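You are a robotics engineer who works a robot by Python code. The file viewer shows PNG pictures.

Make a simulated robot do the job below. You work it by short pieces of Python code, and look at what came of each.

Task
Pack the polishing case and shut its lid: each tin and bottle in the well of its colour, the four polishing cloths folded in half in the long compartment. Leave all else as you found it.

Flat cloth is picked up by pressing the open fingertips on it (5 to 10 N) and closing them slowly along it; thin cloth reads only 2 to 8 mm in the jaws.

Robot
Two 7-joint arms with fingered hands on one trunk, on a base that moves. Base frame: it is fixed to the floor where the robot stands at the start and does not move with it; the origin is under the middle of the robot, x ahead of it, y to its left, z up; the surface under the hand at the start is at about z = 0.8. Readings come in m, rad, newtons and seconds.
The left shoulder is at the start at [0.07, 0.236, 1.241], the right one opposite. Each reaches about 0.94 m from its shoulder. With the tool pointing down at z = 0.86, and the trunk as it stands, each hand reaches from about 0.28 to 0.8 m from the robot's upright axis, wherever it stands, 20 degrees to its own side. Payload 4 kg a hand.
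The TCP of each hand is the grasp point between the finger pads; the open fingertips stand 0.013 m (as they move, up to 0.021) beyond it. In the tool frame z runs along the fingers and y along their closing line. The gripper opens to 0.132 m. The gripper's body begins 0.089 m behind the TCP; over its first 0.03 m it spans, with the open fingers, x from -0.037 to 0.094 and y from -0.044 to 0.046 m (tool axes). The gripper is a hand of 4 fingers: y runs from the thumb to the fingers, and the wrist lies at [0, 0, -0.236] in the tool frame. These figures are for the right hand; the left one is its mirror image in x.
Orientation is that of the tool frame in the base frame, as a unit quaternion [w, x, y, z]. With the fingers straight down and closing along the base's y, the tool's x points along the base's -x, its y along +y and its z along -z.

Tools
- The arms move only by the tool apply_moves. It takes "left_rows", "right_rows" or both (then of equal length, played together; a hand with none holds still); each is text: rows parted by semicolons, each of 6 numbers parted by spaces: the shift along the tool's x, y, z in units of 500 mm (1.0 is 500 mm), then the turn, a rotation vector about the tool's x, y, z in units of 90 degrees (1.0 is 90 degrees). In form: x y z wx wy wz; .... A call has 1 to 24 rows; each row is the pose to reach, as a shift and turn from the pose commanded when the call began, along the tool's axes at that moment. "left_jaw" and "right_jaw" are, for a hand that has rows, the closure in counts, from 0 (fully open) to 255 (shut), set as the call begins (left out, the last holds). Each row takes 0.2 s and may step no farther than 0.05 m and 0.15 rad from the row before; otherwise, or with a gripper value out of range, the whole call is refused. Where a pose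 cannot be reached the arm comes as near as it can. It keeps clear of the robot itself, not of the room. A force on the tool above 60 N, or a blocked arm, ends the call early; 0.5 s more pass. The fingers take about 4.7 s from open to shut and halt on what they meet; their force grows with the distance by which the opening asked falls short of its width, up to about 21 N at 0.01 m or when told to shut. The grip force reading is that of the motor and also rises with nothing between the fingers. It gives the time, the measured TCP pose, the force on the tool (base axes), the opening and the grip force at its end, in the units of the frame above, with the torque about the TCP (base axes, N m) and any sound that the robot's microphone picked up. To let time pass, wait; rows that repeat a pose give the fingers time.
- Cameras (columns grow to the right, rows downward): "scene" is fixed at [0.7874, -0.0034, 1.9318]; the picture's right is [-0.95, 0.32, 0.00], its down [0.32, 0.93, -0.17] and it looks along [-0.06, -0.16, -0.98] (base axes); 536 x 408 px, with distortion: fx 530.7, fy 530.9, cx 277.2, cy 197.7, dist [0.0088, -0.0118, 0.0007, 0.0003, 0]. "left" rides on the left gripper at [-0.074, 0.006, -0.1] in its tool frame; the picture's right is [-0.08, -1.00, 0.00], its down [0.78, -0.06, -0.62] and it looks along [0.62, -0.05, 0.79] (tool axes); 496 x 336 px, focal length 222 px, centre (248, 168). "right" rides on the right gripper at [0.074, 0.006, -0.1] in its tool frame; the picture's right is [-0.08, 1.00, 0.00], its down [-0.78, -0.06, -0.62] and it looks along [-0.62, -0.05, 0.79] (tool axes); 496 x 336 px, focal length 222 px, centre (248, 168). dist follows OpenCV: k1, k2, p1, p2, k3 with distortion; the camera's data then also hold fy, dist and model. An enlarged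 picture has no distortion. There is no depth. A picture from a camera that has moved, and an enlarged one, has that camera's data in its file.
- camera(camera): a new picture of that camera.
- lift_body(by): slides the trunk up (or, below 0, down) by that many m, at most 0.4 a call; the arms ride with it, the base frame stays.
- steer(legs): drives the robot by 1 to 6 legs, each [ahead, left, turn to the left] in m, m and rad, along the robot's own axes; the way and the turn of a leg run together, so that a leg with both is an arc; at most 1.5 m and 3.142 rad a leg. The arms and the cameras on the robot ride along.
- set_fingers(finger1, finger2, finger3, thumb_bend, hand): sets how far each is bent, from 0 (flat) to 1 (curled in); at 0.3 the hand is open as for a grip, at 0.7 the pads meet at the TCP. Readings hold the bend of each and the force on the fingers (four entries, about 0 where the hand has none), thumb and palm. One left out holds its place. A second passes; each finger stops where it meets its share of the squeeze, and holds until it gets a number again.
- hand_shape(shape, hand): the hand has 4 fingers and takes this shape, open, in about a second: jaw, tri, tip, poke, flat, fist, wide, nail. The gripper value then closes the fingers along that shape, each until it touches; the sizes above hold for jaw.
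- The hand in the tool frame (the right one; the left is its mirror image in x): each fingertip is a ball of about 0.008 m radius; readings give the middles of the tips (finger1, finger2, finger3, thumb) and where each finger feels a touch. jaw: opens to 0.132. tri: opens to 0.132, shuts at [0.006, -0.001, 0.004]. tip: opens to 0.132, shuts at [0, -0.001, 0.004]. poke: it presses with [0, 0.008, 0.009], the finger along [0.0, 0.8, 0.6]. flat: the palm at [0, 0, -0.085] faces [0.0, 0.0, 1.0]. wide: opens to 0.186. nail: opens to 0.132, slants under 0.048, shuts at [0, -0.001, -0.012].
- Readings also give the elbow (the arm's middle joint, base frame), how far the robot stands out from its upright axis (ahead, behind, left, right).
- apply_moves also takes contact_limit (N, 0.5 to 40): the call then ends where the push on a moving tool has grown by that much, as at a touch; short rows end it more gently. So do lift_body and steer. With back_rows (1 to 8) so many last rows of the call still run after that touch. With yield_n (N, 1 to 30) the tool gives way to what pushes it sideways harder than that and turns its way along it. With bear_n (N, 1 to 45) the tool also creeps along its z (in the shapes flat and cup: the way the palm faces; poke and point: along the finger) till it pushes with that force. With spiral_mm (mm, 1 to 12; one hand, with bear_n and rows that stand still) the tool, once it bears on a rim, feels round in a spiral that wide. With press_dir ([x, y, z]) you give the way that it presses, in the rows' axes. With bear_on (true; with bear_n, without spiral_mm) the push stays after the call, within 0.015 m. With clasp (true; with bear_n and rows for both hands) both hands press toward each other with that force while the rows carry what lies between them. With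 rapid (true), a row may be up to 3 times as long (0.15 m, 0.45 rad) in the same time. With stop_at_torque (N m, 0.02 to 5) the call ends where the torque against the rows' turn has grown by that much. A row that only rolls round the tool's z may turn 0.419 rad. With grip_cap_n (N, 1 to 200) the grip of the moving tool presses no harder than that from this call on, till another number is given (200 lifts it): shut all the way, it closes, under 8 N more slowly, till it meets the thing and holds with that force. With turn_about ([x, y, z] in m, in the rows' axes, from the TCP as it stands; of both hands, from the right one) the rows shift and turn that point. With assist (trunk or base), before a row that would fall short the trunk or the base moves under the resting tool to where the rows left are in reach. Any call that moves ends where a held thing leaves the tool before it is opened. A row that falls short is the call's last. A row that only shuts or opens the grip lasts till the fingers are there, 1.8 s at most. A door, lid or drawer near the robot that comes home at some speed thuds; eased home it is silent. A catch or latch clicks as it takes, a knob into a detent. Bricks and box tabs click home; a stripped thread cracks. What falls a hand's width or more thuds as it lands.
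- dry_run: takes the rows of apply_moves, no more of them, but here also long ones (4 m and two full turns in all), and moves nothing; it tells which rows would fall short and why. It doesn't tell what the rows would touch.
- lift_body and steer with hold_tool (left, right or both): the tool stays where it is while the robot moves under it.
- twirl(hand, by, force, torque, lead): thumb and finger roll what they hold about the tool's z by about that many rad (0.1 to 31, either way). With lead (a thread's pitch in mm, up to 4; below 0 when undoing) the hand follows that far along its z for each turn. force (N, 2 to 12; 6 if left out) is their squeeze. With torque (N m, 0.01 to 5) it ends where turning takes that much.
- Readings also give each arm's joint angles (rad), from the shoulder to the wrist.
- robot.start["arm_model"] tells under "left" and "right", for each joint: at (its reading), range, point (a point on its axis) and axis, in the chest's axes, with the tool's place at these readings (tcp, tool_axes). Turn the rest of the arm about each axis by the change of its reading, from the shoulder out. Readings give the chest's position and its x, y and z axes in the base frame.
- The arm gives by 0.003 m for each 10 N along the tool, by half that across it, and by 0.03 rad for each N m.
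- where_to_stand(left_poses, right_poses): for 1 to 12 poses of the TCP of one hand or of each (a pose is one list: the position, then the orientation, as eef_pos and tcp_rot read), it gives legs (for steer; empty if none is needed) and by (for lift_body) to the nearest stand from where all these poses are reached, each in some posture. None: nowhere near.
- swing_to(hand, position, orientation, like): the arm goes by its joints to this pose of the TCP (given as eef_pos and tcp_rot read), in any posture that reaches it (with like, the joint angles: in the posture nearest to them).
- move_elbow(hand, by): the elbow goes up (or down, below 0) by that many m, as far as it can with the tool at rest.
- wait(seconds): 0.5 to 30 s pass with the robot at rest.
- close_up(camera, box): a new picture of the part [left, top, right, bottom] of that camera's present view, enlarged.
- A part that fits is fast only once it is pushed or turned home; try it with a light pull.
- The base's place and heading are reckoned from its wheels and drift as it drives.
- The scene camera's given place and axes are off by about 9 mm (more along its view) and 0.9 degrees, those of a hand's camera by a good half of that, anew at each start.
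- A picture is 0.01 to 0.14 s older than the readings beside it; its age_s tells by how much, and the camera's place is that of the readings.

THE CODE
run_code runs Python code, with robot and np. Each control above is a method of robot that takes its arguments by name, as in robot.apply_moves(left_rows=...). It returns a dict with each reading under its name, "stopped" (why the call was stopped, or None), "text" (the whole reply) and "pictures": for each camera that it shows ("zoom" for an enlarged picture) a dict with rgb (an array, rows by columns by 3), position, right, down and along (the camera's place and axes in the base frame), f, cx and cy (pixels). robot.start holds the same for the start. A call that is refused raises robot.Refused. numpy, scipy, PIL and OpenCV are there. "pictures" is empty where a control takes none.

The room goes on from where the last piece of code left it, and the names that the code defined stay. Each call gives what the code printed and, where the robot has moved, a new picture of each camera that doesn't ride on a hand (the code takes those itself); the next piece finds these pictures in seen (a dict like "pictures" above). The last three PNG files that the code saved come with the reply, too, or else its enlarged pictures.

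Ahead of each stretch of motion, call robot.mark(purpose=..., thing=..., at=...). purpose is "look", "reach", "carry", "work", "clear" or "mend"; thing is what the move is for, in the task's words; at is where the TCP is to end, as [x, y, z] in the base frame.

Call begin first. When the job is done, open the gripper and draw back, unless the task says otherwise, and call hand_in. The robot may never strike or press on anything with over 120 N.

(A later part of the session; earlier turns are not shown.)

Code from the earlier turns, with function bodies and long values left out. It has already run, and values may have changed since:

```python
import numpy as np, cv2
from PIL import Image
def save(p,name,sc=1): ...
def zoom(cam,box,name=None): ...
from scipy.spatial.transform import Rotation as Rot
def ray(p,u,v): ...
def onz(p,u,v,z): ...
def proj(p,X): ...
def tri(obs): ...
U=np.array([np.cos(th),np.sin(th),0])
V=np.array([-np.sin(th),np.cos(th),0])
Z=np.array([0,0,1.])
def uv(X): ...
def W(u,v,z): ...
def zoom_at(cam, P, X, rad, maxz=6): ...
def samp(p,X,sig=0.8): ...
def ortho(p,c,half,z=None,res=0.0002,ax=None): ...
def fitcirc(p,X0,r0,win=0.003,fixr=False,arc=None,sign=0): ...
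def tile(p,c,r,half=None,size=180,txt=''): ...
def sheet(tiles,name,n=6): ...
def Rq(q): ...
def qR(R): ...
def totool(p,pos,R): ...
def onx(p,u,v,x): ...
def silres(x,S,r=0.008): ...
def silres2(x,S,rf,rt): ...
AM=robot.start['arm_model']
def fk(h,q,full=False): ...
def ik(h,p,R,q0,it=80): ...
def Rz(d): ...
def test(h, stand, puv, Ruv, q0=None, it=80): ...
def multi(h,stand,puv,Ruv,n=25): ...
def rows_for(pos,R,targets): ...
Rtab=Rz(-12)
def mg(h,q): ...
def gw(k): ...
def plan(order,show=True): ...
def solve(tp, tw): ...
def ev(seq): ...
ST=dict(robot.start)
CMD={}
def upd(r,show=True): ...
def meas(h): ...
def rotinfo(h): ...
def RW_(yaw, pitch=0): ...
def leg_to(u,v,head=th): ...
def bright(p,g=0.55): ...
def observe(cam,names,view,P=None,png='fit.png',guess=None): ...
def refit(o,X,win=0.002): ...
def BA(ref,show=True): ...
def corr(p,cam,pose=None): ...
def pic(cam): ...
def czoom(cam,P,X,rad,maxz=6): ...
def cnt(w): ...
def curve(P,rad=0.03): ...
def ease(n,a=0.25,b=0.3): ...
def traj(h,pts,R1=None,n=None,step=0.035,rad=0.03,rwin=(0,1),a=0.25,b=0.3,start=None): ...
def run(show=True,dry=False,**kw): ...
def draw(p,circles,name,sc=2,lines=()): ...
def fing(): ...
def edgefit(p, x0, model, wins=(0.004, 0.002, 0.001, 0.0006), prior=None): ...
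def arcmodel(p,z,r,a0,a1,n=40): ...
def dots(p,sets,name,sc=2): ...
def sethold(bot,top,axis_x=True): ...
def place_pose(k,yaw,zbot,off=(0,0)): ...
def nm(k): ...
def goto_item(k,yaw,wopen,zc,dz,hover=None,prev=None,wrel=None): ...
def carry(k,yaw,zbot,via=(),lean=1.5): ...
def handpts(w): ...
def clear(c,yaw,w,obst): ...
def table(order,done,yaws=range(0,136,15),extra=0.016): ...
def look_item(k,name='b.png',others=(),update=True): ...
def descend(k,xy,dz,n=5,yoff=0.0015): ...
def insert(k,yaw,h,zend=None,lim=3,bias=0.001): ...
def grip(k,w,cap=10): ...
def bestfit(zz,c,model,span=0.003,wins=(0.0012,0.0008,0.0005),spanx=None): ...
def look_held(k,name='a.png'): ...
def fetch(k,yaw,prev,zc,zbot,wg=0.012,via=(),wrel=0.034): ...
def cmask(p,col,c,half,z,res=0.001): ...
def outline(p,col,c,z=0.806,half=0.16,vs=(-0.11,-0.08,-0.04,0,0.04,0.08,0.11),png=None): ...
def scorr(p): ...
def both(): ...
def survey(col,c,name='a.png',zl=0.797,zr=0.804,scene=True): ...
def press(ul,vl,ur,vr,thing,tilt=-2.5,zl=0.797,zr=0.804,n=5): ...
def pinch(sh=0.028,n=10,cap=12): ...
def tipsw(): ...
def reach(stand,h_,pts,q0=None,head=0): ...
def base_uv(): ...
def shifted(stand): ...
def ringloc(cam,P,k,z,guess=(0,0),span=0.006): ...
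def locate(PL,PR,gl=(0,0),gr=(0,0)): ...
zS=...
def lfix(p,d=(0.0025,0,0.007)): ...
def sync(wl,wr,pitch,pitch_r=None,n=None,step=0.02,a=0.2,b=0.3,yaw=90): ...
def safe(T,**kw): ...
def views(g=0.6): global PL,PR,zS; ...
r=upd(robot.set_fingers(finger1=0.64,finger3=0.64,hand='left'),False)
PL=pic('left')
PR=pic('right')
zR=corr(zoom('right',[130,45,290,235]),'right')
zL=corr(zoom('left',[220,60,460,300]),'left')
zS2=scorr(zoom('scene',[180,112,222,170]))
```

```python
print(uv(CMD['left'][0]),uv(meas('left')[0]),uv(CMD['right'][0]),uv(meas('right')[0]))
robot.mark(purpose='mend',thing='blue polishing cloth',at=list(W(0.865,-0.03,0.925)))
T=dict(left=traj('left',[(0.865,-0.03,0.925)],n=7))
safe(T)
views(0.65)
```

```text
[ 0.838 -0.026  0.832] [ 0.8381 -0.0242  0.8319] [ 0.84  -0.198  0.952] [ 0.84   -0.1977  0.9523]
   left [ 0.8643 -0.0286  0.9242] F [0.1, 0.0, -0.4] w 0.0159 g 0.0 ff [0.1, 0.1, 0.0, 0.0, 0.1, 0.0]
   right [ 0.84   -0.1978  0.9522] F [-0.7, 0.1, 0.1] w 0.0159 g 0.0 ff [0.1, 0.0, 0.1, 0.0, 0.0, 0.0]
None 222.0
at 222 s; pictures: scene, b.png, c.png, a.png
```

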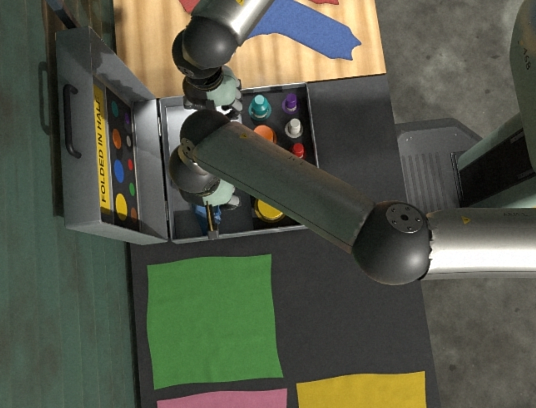

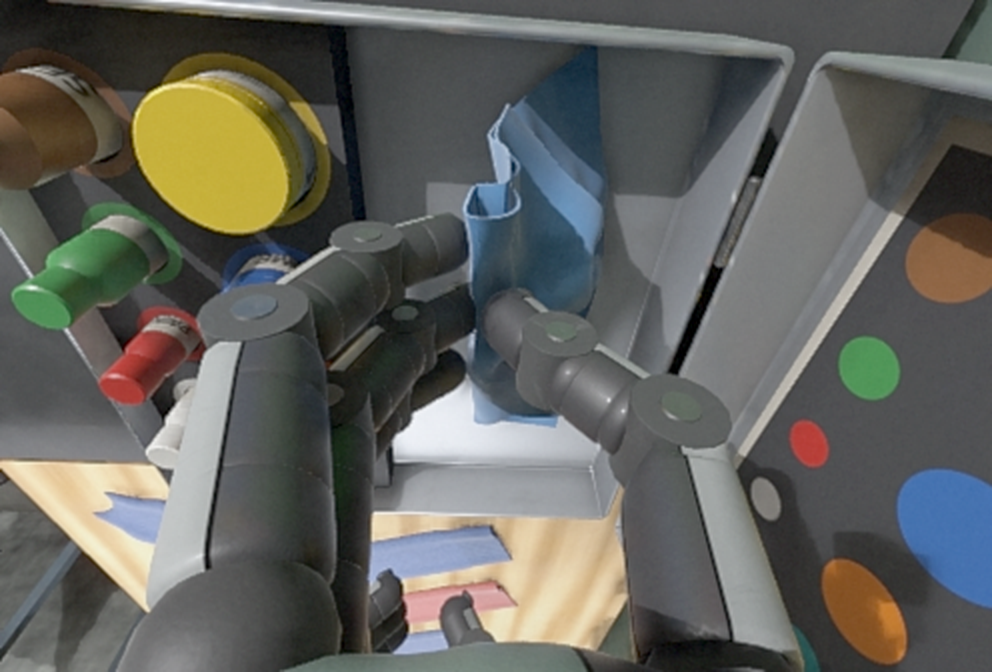

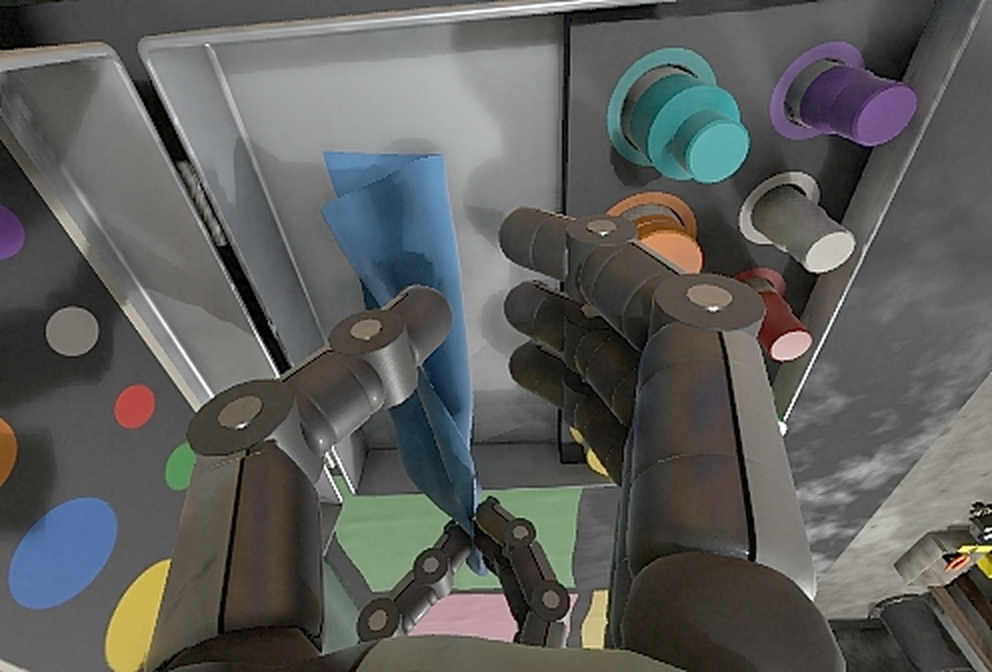

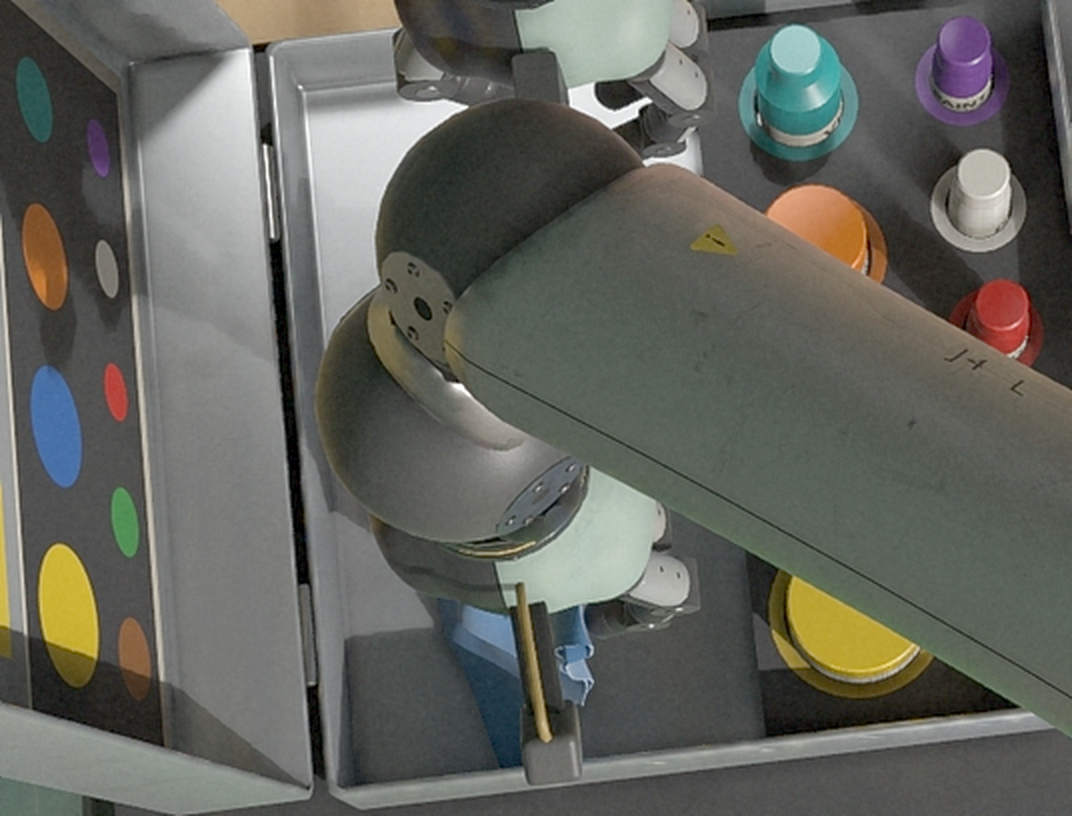

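```python
zR=corr(zoom('right',[140,60,270,190]),'right'); save(bright(zR,0.7),'a.png',2)
zR2=corr(zoom('right',[170,170,280,300]),'right'); save(bright(zR2,0.55),'c.png',2)
zL=corr(zoom('left',[210,10,330,220]),'left'); save(bright(zL,0.55),'b.png',2)
print(zR['rgb'].shape,zL['rgb'].shape,zR2['rgb'].shape)
```

```text
(336, 496, 3) (336, 496, 3) (336, 496, 3)
at 222 s; pictures: a.png, c.png, b.png
```

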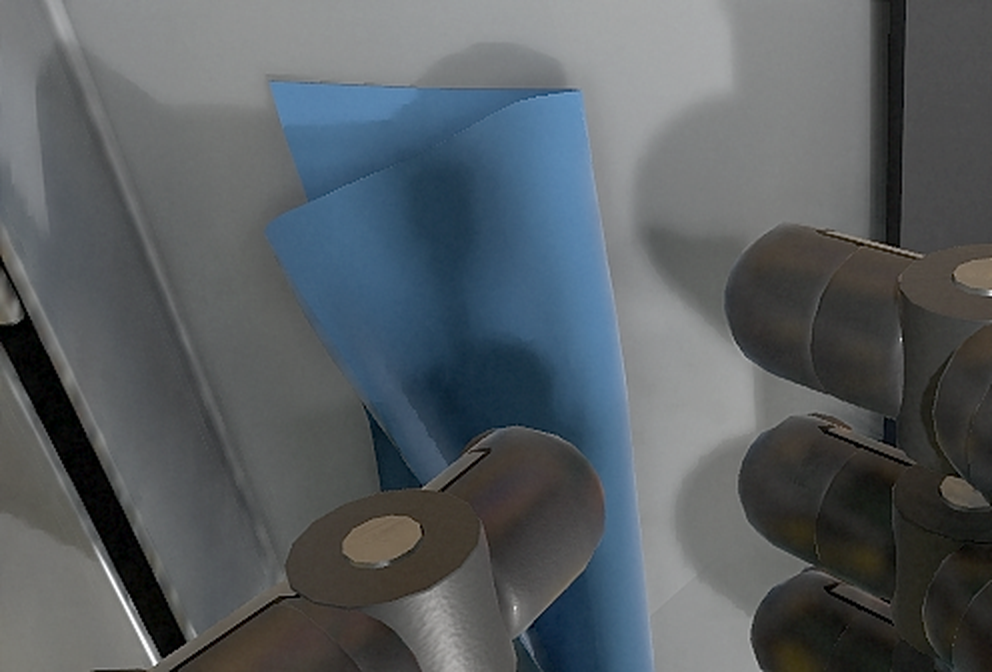

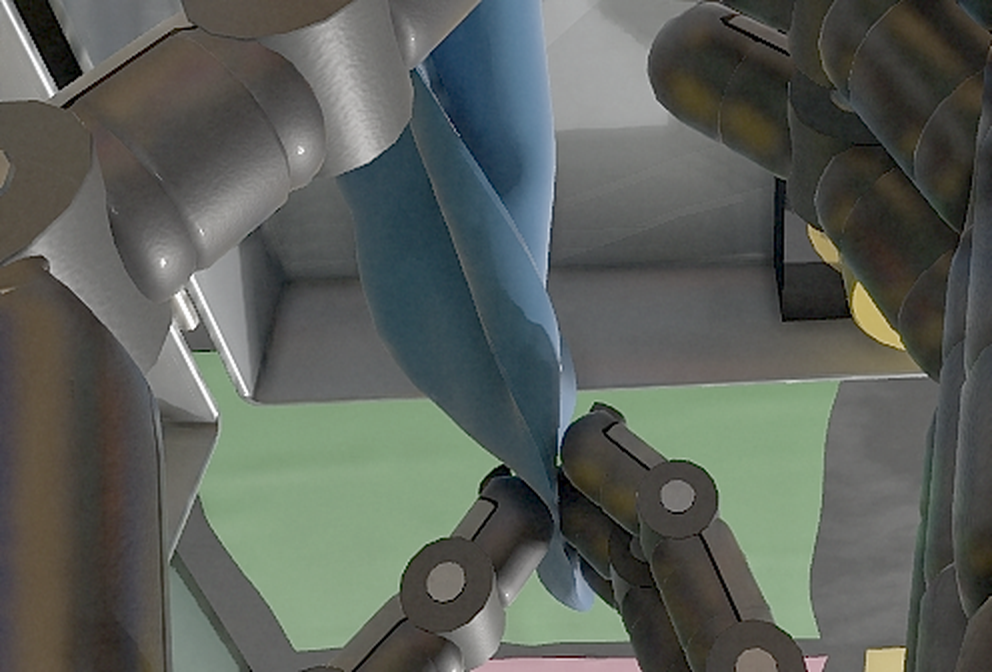

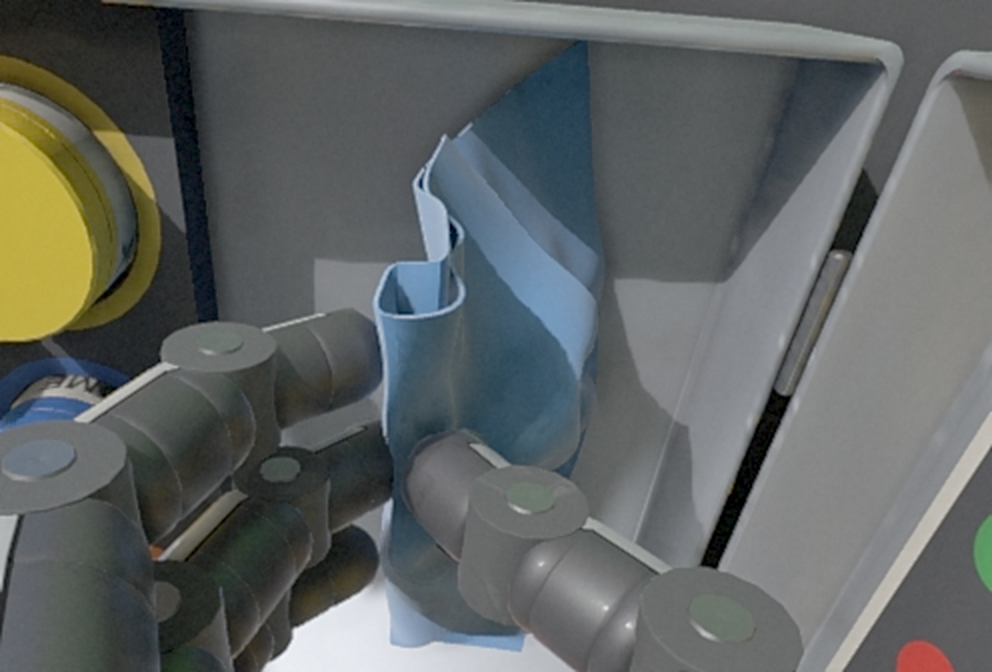

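```python
robot.mark(purpose='mend',thing='blue polishing cloth',at=list(W(0.86,-0.035,1.11)))
T=dict(left=traj('left',[(0.86,-0.035,1.11)],n=9))
safe(T)
views(0.65)
```

```text
left [ 0.8603 -0.0335  1.1103] F [0.2, 0.2, -0.2] w 0.0159 g 0.1 ff [0.0, 0.1, 0.0, 0.1, 0.0, 0.0]
   right [ 0.84   -0.1978  0.9521] F [-0.7, 0.1, 0.3] w 0.0159 g 0.1 ff [0.0, 0.0, 0.1, 0.0, 0.0, 0.1]
None 224.2
at 225 s; pictures: scene, b.png, c.png, a.png
```

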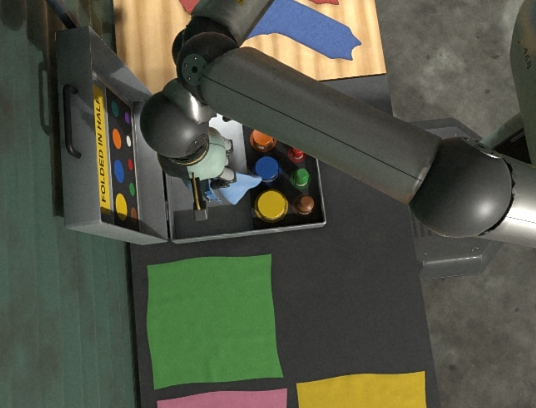

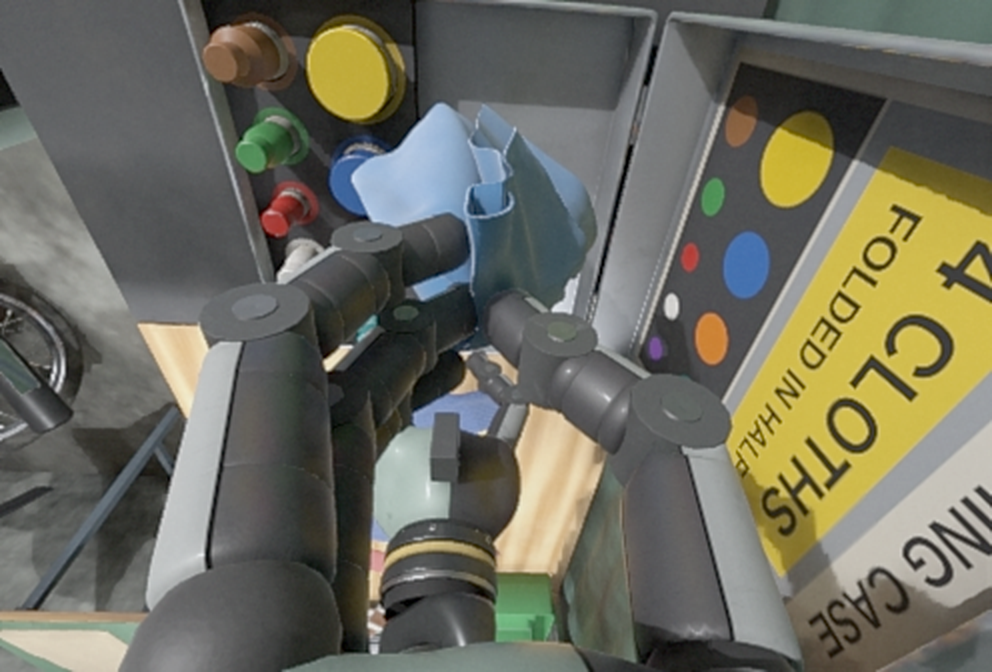

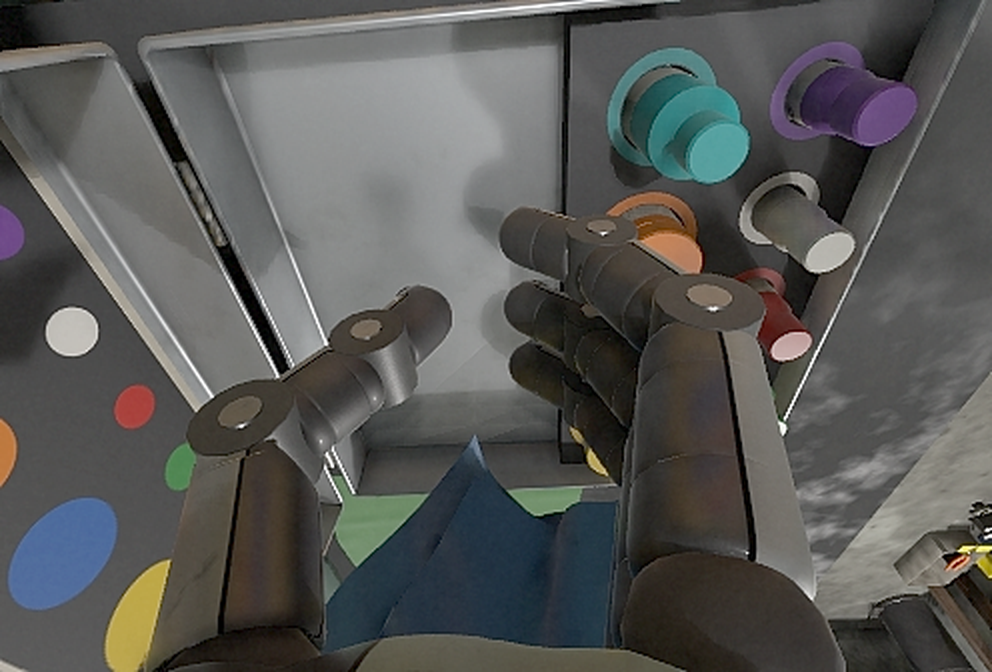

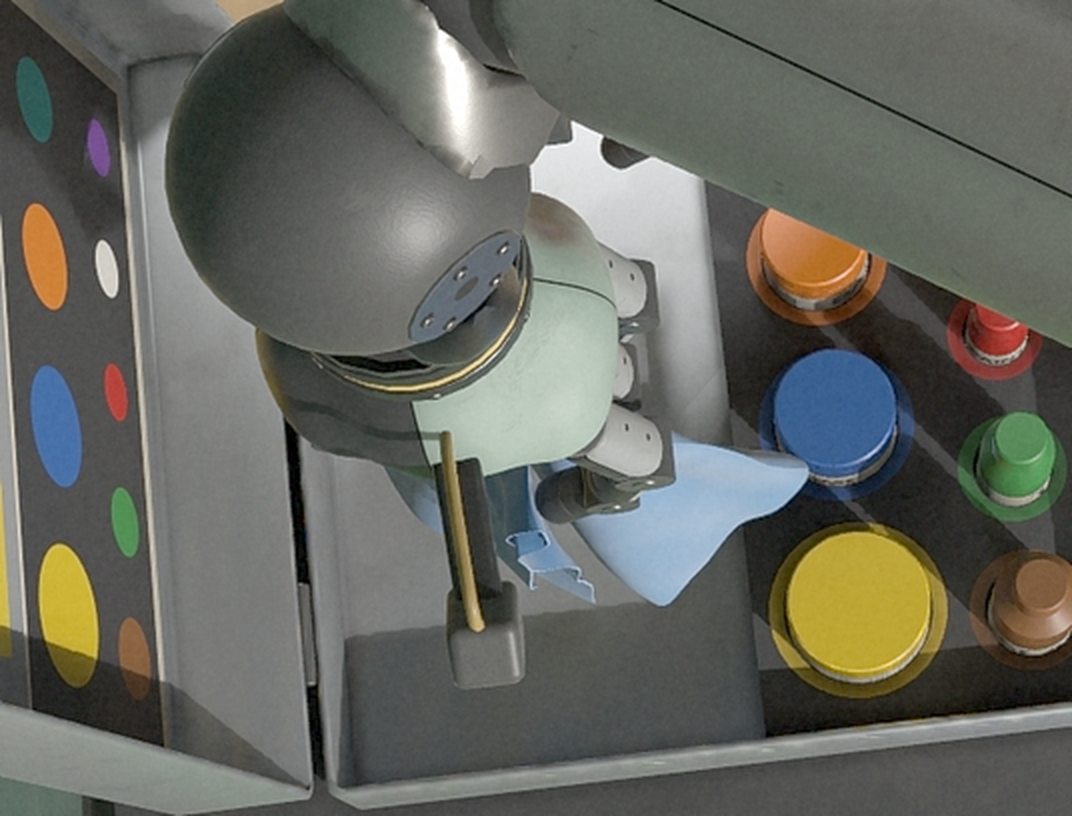

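```python
PLf=lfix(PL)
def T2(*obs):
    X,e=tri([(p,x/2-0.25,y/2-0.25) for p,x,y in obs]); return uv(X).round(3),e
print('near-left corner',T2((PLf,441,102),(zS,660,605)))
print('front tip',T2((PLf,352,178),(zS,810,468)))
print('far-left corner',T2((PLf,485,103),(zS,594,602)))
for z in (0.84,0.86,0.88): print('lowest',uv(onz(PR,475/2,435/2,z)))
zL=corr(zoom('left',[165,35,315,185]),'left'); save(bright(zL,0.7),'b.png',2)
zR=corr(zoom('right',[150,200,330,330]),'right'); save(bright(zR,0.45),'c.png',2)
```

```text
near-left corner (array([ 0.829, -0.007,  0.944]), [0.001, 0.001])
front tip (array([ 0.771, -0.054,  0.936]), [0.0029, 0.0029])
far-left corner (array([ 0.854, -0.011,  0.927]), [0.0015, 0.0015])
lowest [ 0.8627 -0.014   0.84  ]
lowest [ 0.8595 -0.0378  0.86  ]
lowest [ 0.8563 -0.0617  0.88  ]
at 227 s; pictures: b.png, c.png
```

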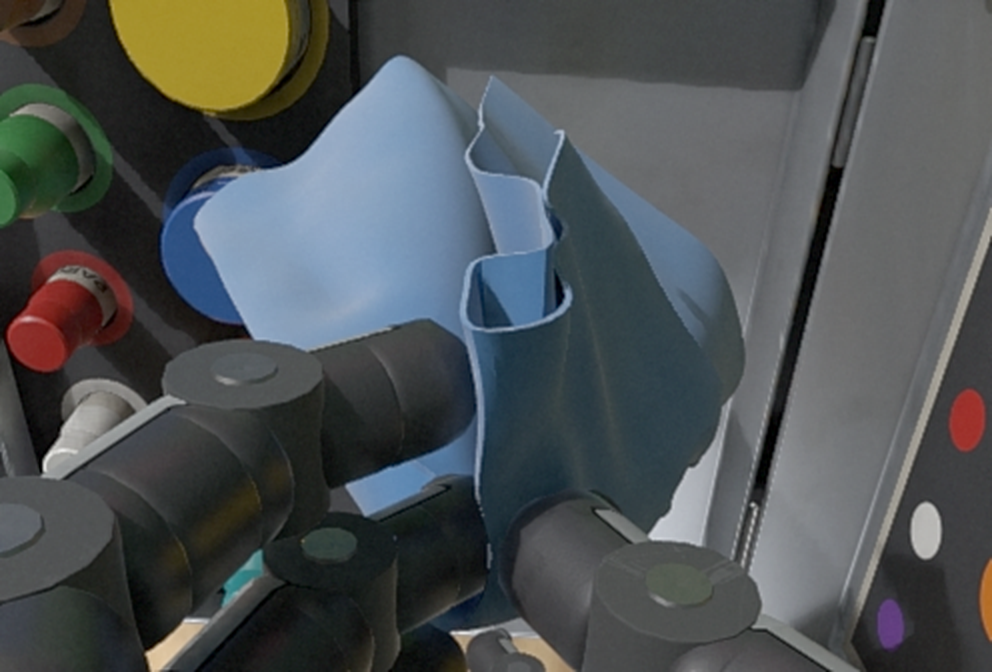

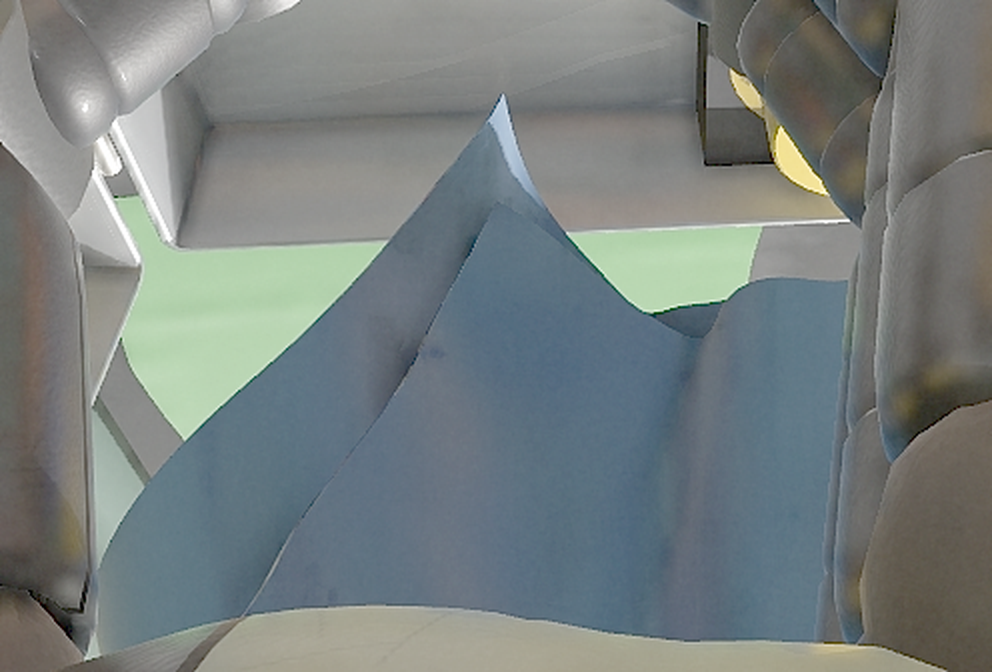

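```python
for z in (0.89,0.9,0.91,0.92): print('FR corner',uv(onz(zR,497/2,203/2,z)))
def RT(al,yaw=90,pitch=0): return Rot.from_rotvec(U*np.radians(al)).as_matrix()@RW_(yaw,pitch)
TL=traj('left',[(0.81,-0.02,1.20)],RW_(0,0),n=16,a=0.2,b=0.3)
TR=traj('right',[(0.775,-0.17,1.0)],RT(70),n=16,rwin=(0.1,1))
run(left=TL,right=TR,dry=True)
for h_,T_ in(('left',TL),('right',TR)):
    q=ST[h_+'_joint angles']; out=[]
    for p,R in T_:
        q,e,er=ik(h_,uv(p)-np.r_[uv(ST['chest position'])[:2],ST['chest position'][2]],Rtab.T@R,q,40); out.append((round(e*1000,1),mg(h_,q)))
    print(h_,out[-4:],np.round(q,2))
print(AM['right']['range'])
```

```text
FR corner [ 0.8556 -0.0313  0.89  ]
FR corner [ 0.854  -0.0457  0.9   ]
FR corner [ 0.8523 -0.0601  0.91  ]
FR corner [ 0.8506 -0.0746  0.92  ]
every row is in reach
left fingertips at the last pose, as now bent (base frame): [[0.814, -0.173, 1.194], [0.79, -0.174, 1.191], [0.769, -0.164, 1.194], [0.787, -0.189, 1.196]]
right fingertips at the last pose, as now bent (base frame): [[0.708, -0.327, 0.977], [0.709, -0.319, 0.998], [0.711, -0.312, 1.02], [0.741, -0.328, 0.999]]
left [(np.float64(0.0), 0.1), (np.float64(0.0), 0.09), (np.float64(0.0), 0.09), (np.float64(0.0), 0.08)] [ 2.44 -0.07 -2.48  1.13 -1.12  1.17 -2.09]
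right [(np.float64(0.0), 0.7), (np.float64(0.0), 0.73), (np.float64(0.0), 0.74), (np.float64(0.0), 0.74)] [ 1.15  0.9  -1.26  1.58 -0.72  0.7  -0.72]
[[-1.15192, 2.96706], [-0.40143, 2.56563], [-2.56563, 2.56563], [0.03491, 2.51327], [-1.46608, 1.46608], [-2.00713, 2.00713], [-3.00197, 3.00197]]
at 227 s; pictures: scene
```

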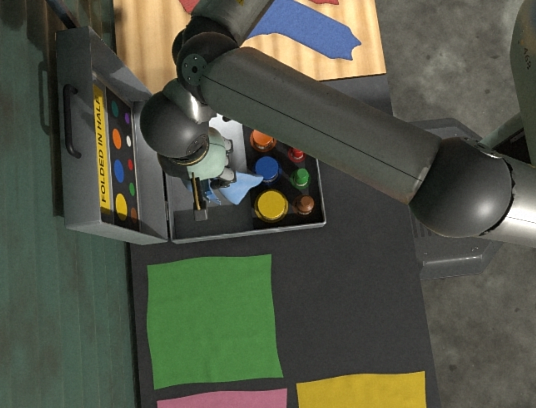

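```python
robot.mark(purpose='mend',thing='blue polishing cloth',at=list(W(0.775,-0.17,1.0)))
safe(dict(left=TL,right=TR),right_jaw=cnt(0.04))
PL=pic('left'); PR=pic('right'); save(bright(PL,0.7),'b.png',2); save(bright(PR,0.6),'c.png',2)
zS=scorr(zoom('scene',[170,110,330,260])); save(bright(zS,0.7),'a.png',2)
```

```text
left [ 0.8094 -0.0185  1.1994] F [0.3, 0.0, -0.2] w 0.0147 g 0.0 ff [0.0, 0.1, 0.1, 0.0, 0.1, 0.0]
   right [ 0.7748 -0.1706  0.9999] F [-1.0, 1.1, 0.7] w 0.0395 g 0.0 ff [0.0, 0.0, 0.1, 0.1, 0.0, 0.1]
None 231.0
at 231 s; pictures: scene, b.png, c.png, a.png
```

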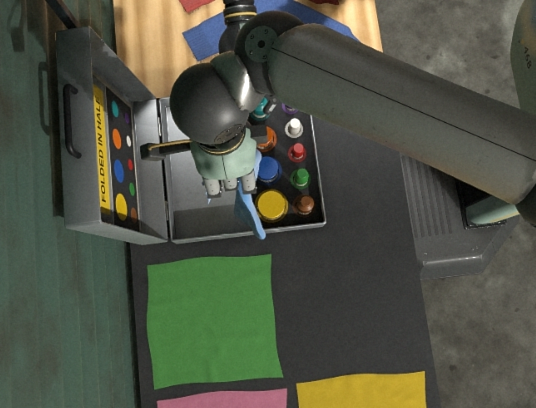

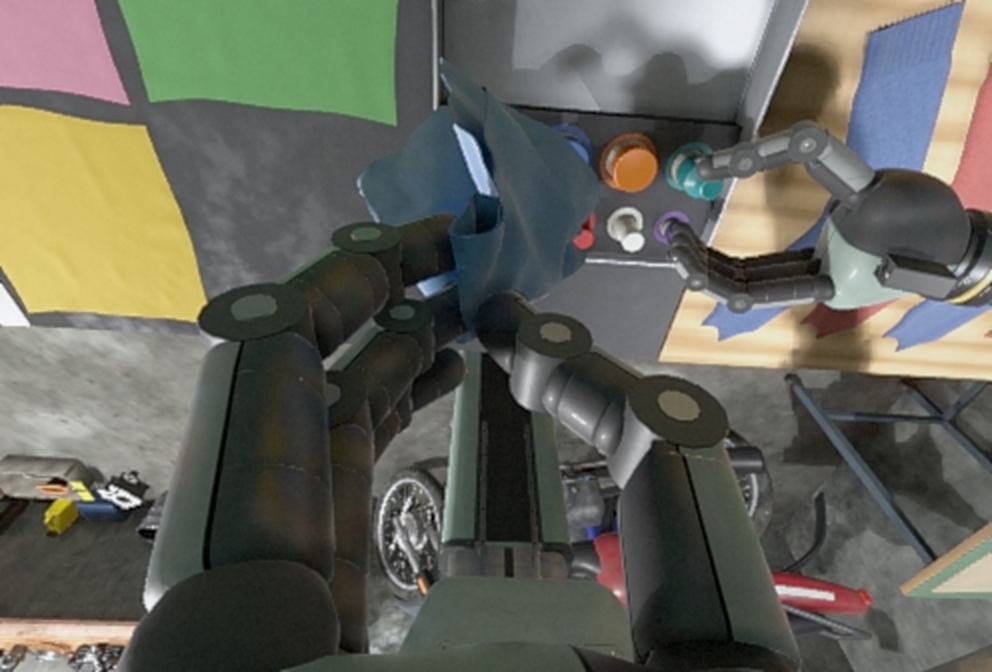

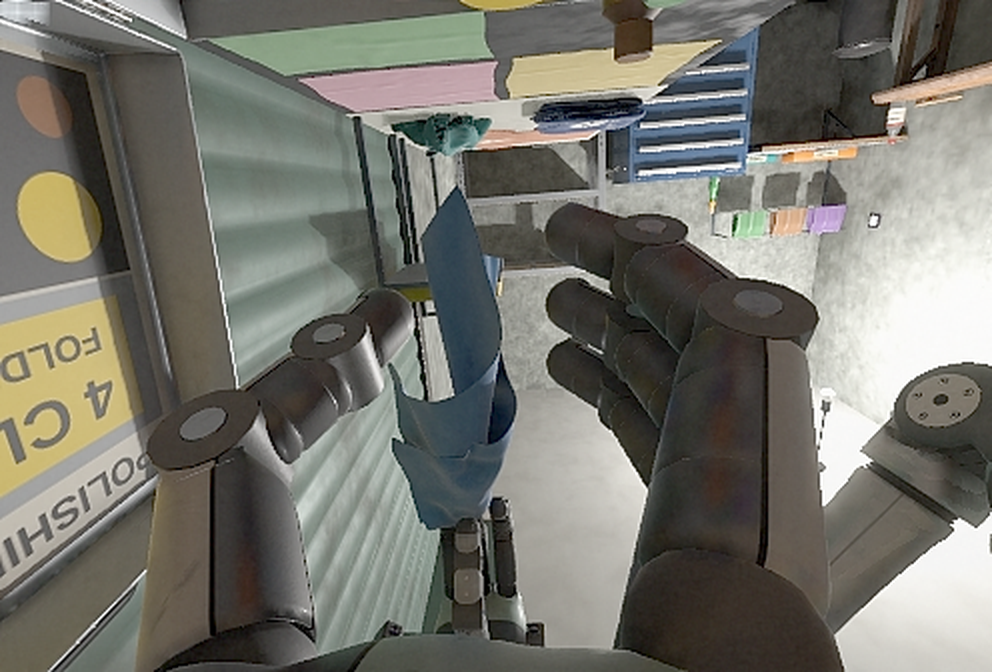

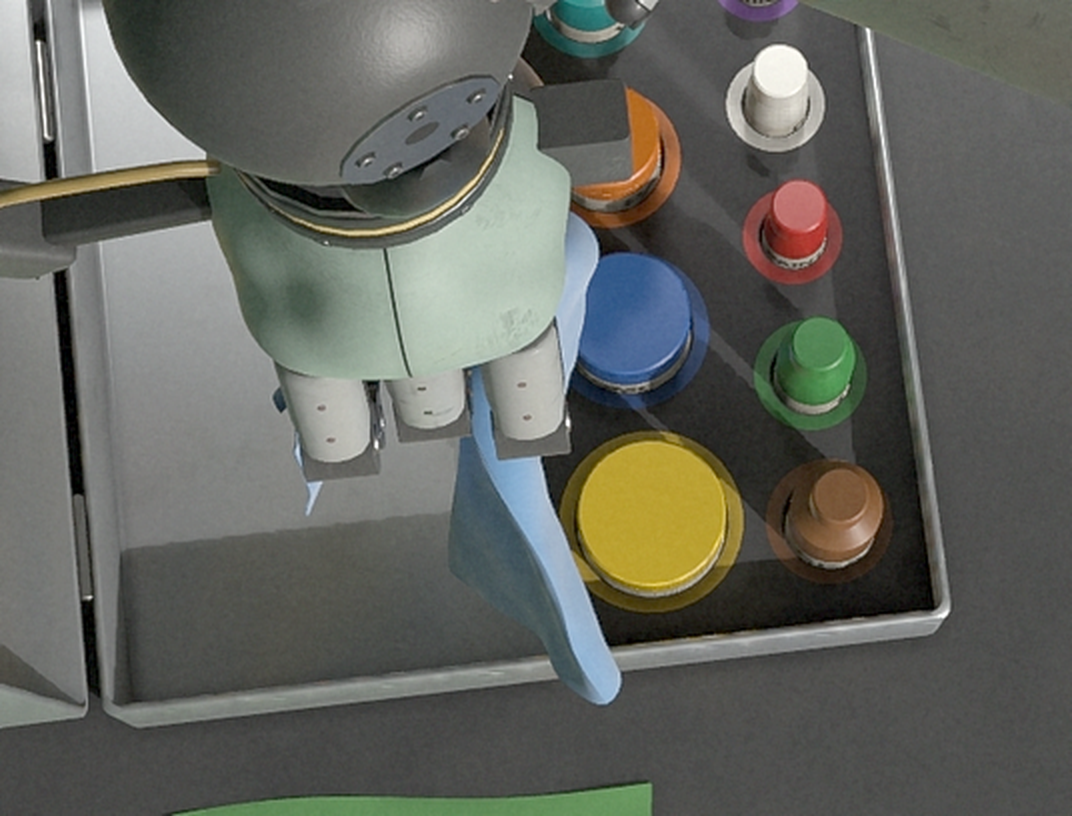

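```python
zR=corr(zoom('right',[185,85,275,275]),'right'); Image.fromarray(bright(zR,0.5)['rgb']).rotate(180).resize((1488,1008),Image.LANCZOS).save('a.png')
zR2=corr(zoom('right',[205,150,275,240]),'right'); Image.fromarray(bright(zR2,0.45)['rgb']).rotate(180).resize((992,672),Image.LANCZOS).save('c.png')
zL=corr(zoom('left',[170,25,310,175]),'left'); save(bright(zL,0.5),'b.png',2)
```

```text
at 231 s; pictures: a.png, c.png, b.png
```

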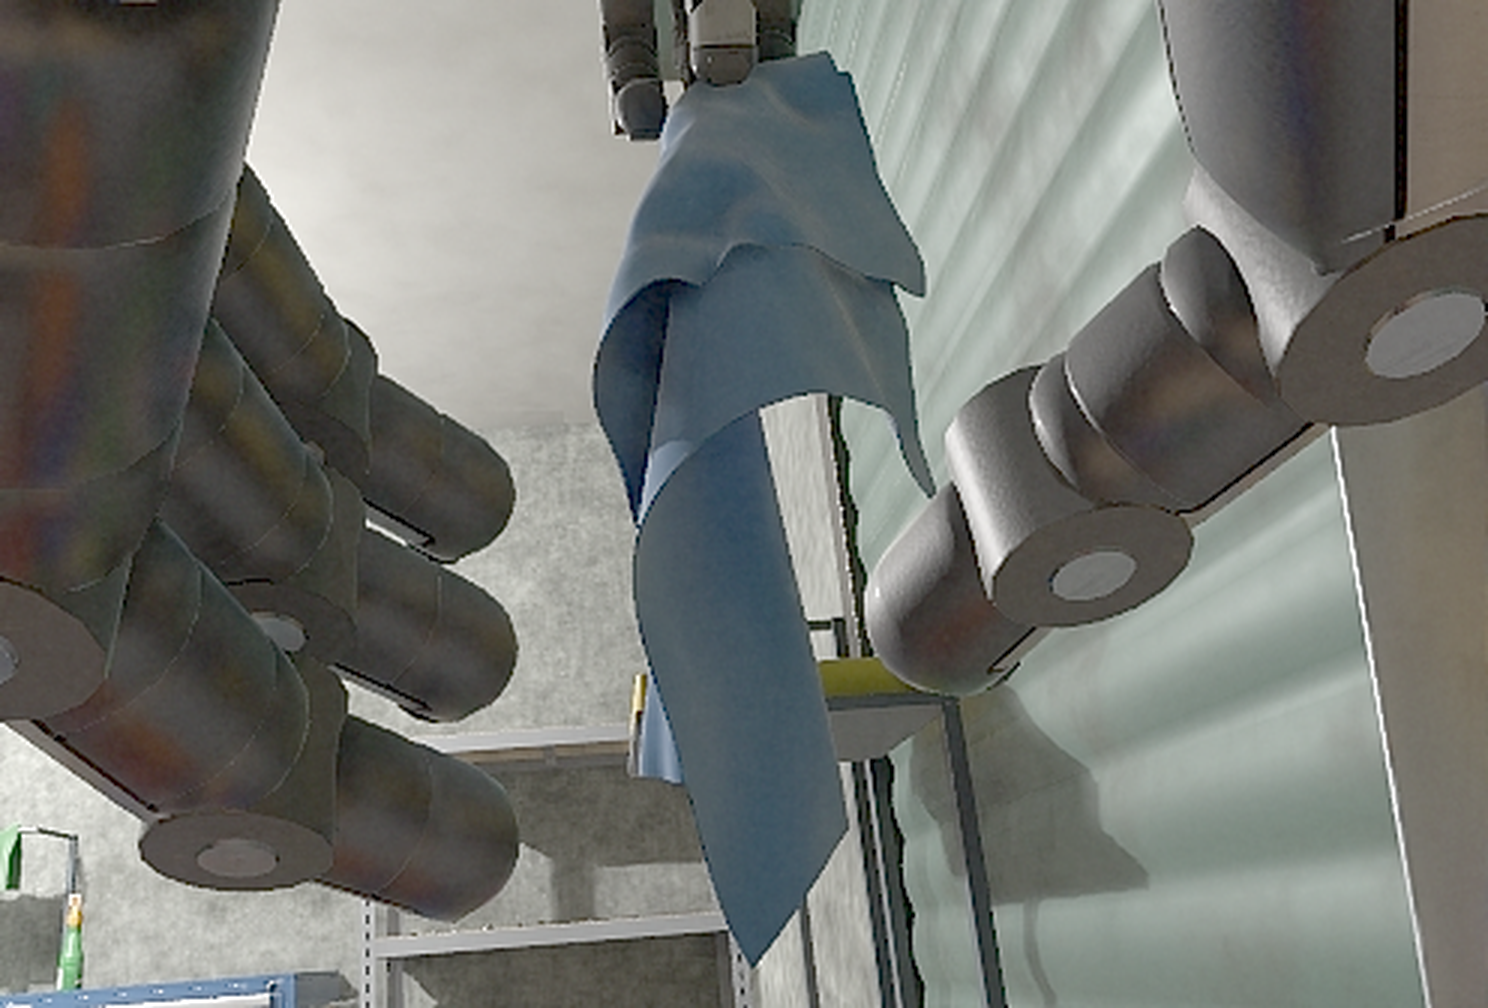

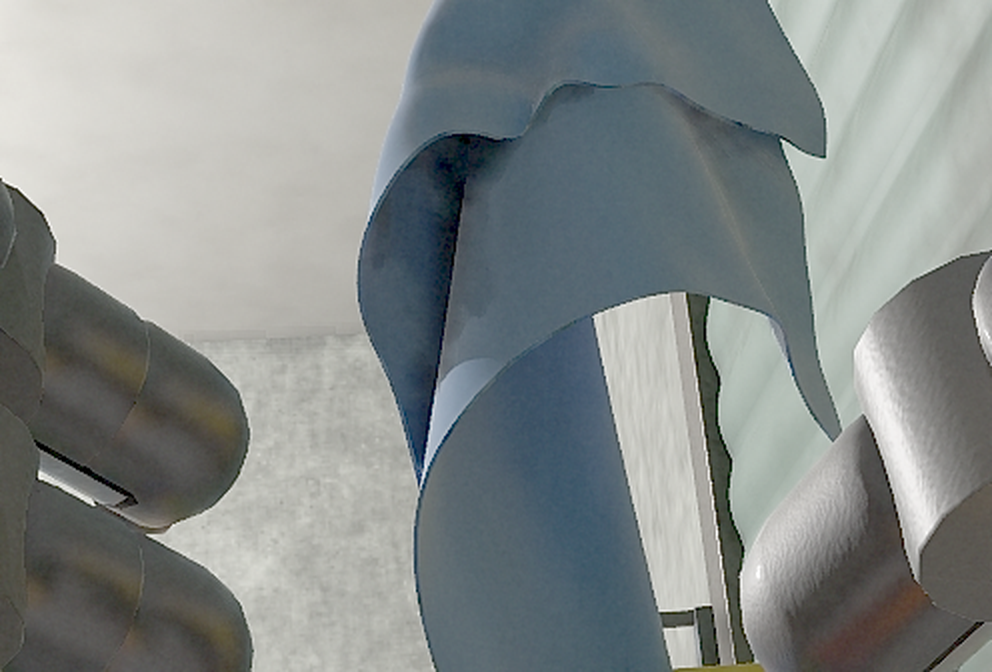

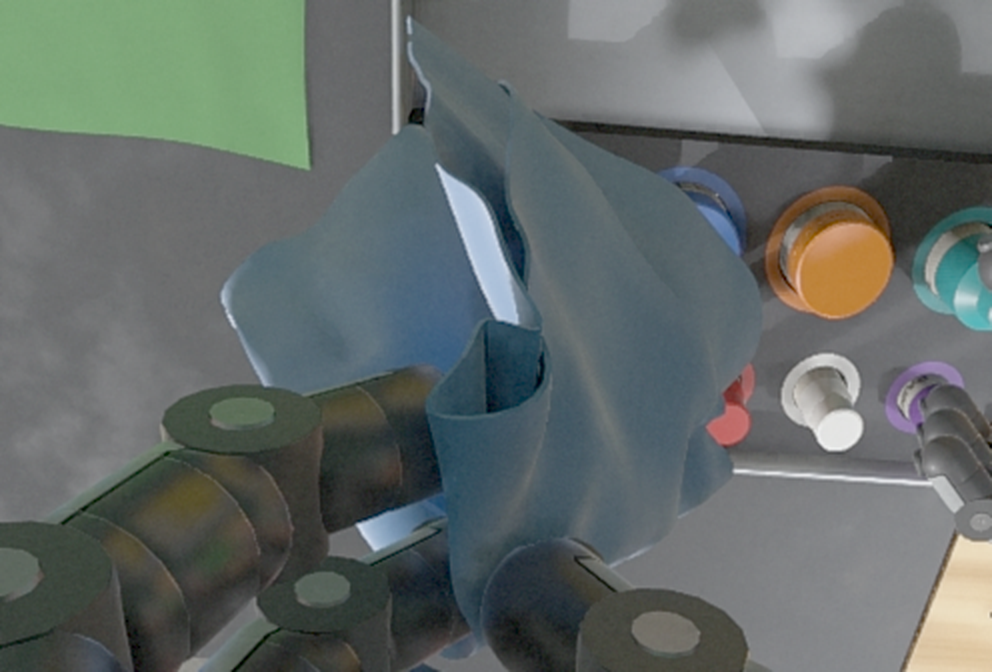

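```python
def px(x,y,sc=3): return (495-(x/sc-0.33),335-(y/sc-0.33))
def onv(p,x,y,v):
    o,d=ray(p,x,y); t=(v-o@V)/(d@V); return uv(o+t*d)
Ptcp=uv(meas('left')[0])+[0.002,0,0.007]
for nm,(x,y) in dict(low=(755,965),kink=(845,828),hem1=(700,850),hem2=(680,780),hem3=(635,600),nl=(933,495)).items():
    print(nm,[ (onv(zR,*px(x,y),v).round(3),round(np.linalg.norm(onv(zR,*px(x,y),v)-Ptcp),3)) for v in(-0.06,-0.03,0,0.03)])
PLf=lfix(PL); zLf=lfix(zL)
X,e=tri([(zR,*px(845,828)),(zLf,410/2,125/2)]); print('kink',uv(X),e,np.linalg.norm(uv(X)-Ptcp))
X,e=tri([(zR,*px(845,828)),(zS,450/2,572/2)]); print('kink scene',uv(X),e)
X,e=tri([(zR,*px(933,495)),(zLf,410/2,17/2)]); print('nl',uv(X),e,np.linalg.norm(uv(X)-Ptcp))
X,e=tri([(zR,*px(933,495)),(zS,308/2,516/2)]); print('nl scene',uv(X),e)
print(uv(zR['position']))
```

```text
low [(array([ 0.79 , -0.06 ,  0.959]), np.float64(0.252)), (array([ 0.794, -0.03 ,  0.958]), np.float64(0.249)), (array([ 0.797, -0.   ,  0.958]), np.float64(0.25)), (array([0.801, 0.03 , 0.957]), np.float64(0.254))]
kink [(array([ 0.81 , -0.06 ,  0.984]), np.float64(0.227)), (array([ 0.816, -0.03 ,  0.986]), np.float64(0.221)), (array([0.823, 0.   , 0.988]), np.float64(0.219)), (array([0.829, 0.03 , 0.991]), np.float64(0.222))]
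hem1 [(array([ 0.781, -0.06 ,  0.981]), np.float64(0.231)), (array([ 0.784, -0.03 ,  0.983]), np.float64(0.225)), (array([0.786, 0.   , 0.985]), np.float64(0.223)), (array([0.789, 0.03 , 0.987]), np.float64(0.226))]
hem2 [(array([ 0.778, -0.06 ,  0.995]), np.float64(0.218)), (array([ 0.781, -0.03 ,  0.999]), np.float64(0.21)), (array([ 0.783, -0.   ,  1.003]), np.float64(0.207)), (array([0.785, 0.03 , 1.006]), np.float64(0.207))]
hem3 [(array([ 0.772, -0.06 ,  1.033]), np.float64(0.183)), (array([ 0.773, -0.03 ,  1.041]), np.float64(0.17)), (array([ 0.774, -0.   ,  1.05 ]), np.float64(0.162)), (array([0.776, 0.03 , 1.059]), np.float64(0.16))]
nl [(array([ 0.838, -0.06 ,  1.053]), np.float64(0.162)), (array([ 0.848, -0.03 ,  1.064]), np.float64(0.148)), (array([0.857, 0.   , 1.075]), np.float64(0.141)), (array([0.867, 0.03 , 1.086]), np.float64(0.141))]
kink [0.8262 0.02   0.9898] [0.0004, 0.0004] 0.220485473922161
kink scene [0.8266 0.0209 0.9898] [0.0002, 0.0002]
nl [0.8621 0.012  1.0791] [0.001, 0.001] 0.1403758510101709
nl scene [0.8612 0.0126 1.0793] [0.0001, 0.0001]
[ 0.7622 -0.2967  0.9652]
at 231 s; pictures: none, as the robot has not moved
```

```python
R1=Rot.from_rotvec(Z*np.radians(-35)).as_matrix()@RT(92)
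zt=uv(R1[:,2]); print(zt)
dl=np.array([-0.02,0.0,0.05])
pin=np.array([0.794,-0.023,0.986])+dl
TL=traj('left',[uv(CMD['left'][0])+dl],n=8)
TR=traj('right',[pin-0.065*zt],R1,n=8)
run(left=TL,right=TR,dry=True)
q=ST['right_joint angles']; ch=np.r_[uv(ST['chest position'])[:2],ST['chest position'][2]]
for p,R in TR: q,e,er=ik('right',uv(p)-ch,Rtab.T@R,q,40)
t,Rc,P,Ax=fk('right',q,True); print(np.round(q,2),mg('right',q)); print((P+ch).round(3))
```

```text
[0.5732 0.8187 0.0349]
every row is in reach
left fingertips at the last pose, as now bent (base frame): [[0.794, -0.169, 1.244], [0.771, -0.169, 1.241], [0.749, -0.159, 1.244], [0.768, -0.183, 1.248]]
right fingertips at the last pose, as now bent (base frame): [[0.69, -0.203, 1.011], [0.689, -0.204, 1.034], [0.689, -0.204, 1.057], [0.727, -0.247, 1.034]]
[ 0.48  0.85 -1.01  2.13  0.06 -0.08 -0.73] 0.38
[[ 0.273 -0.253  1.238]
 [ 0.272 -0.326  1.238]
 [ 0.305 -0.405  1.178]
 [ 0.404 -0.57   1.027]
 [ 0.56  -0.336  1.018]
 [ 0.601 -0.27   1.025]
 [ 0.633 -0.225  1.027]]
at 231 s; pictures: scene
```

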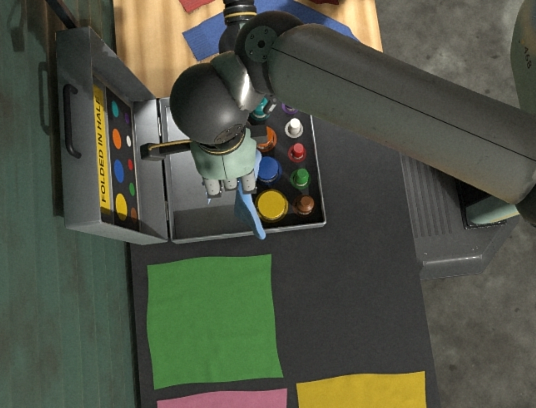

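```python
robot.mark(purpose='mend',thing='blue polishing cloth',at=list(W(*pin)))
zR_old=zR; low_old=px(755,965)
safe(dict(left=TL,right=TR))
PR=pic('right'); PL=pic('left')
def flip(p,name,g=0.5,sc=3): Image.fromarray(bright(p,g)['rgb']).rotate(180).resize((int(496*sc),int(336*sc)),Image.LANCZOS).save(name)
zR=corr(zoom('right',[150,90,350,290]),'right'); flip(zR,'a.png')
save(bright(PL,0.7),'b.png',2)
```

```text
left [ 0.7898 -0.0187  1.2496] F [0.2, 0.5, -0.4] w 0.0147 g 0.0 ff [0.1, 0.0, 0.1, 0.0, 0.0, 0.0]
   right [ 0.7366 -0.0762  1.0338] F [-0.9, 1.6, 1.3] w 0.0396 g 0.0 ff [0.0, 0.1, 0.0, 0.0, 0.1, 0.0]
None 233.2
at 233 s; pictures: scene, a.png, b.png
```

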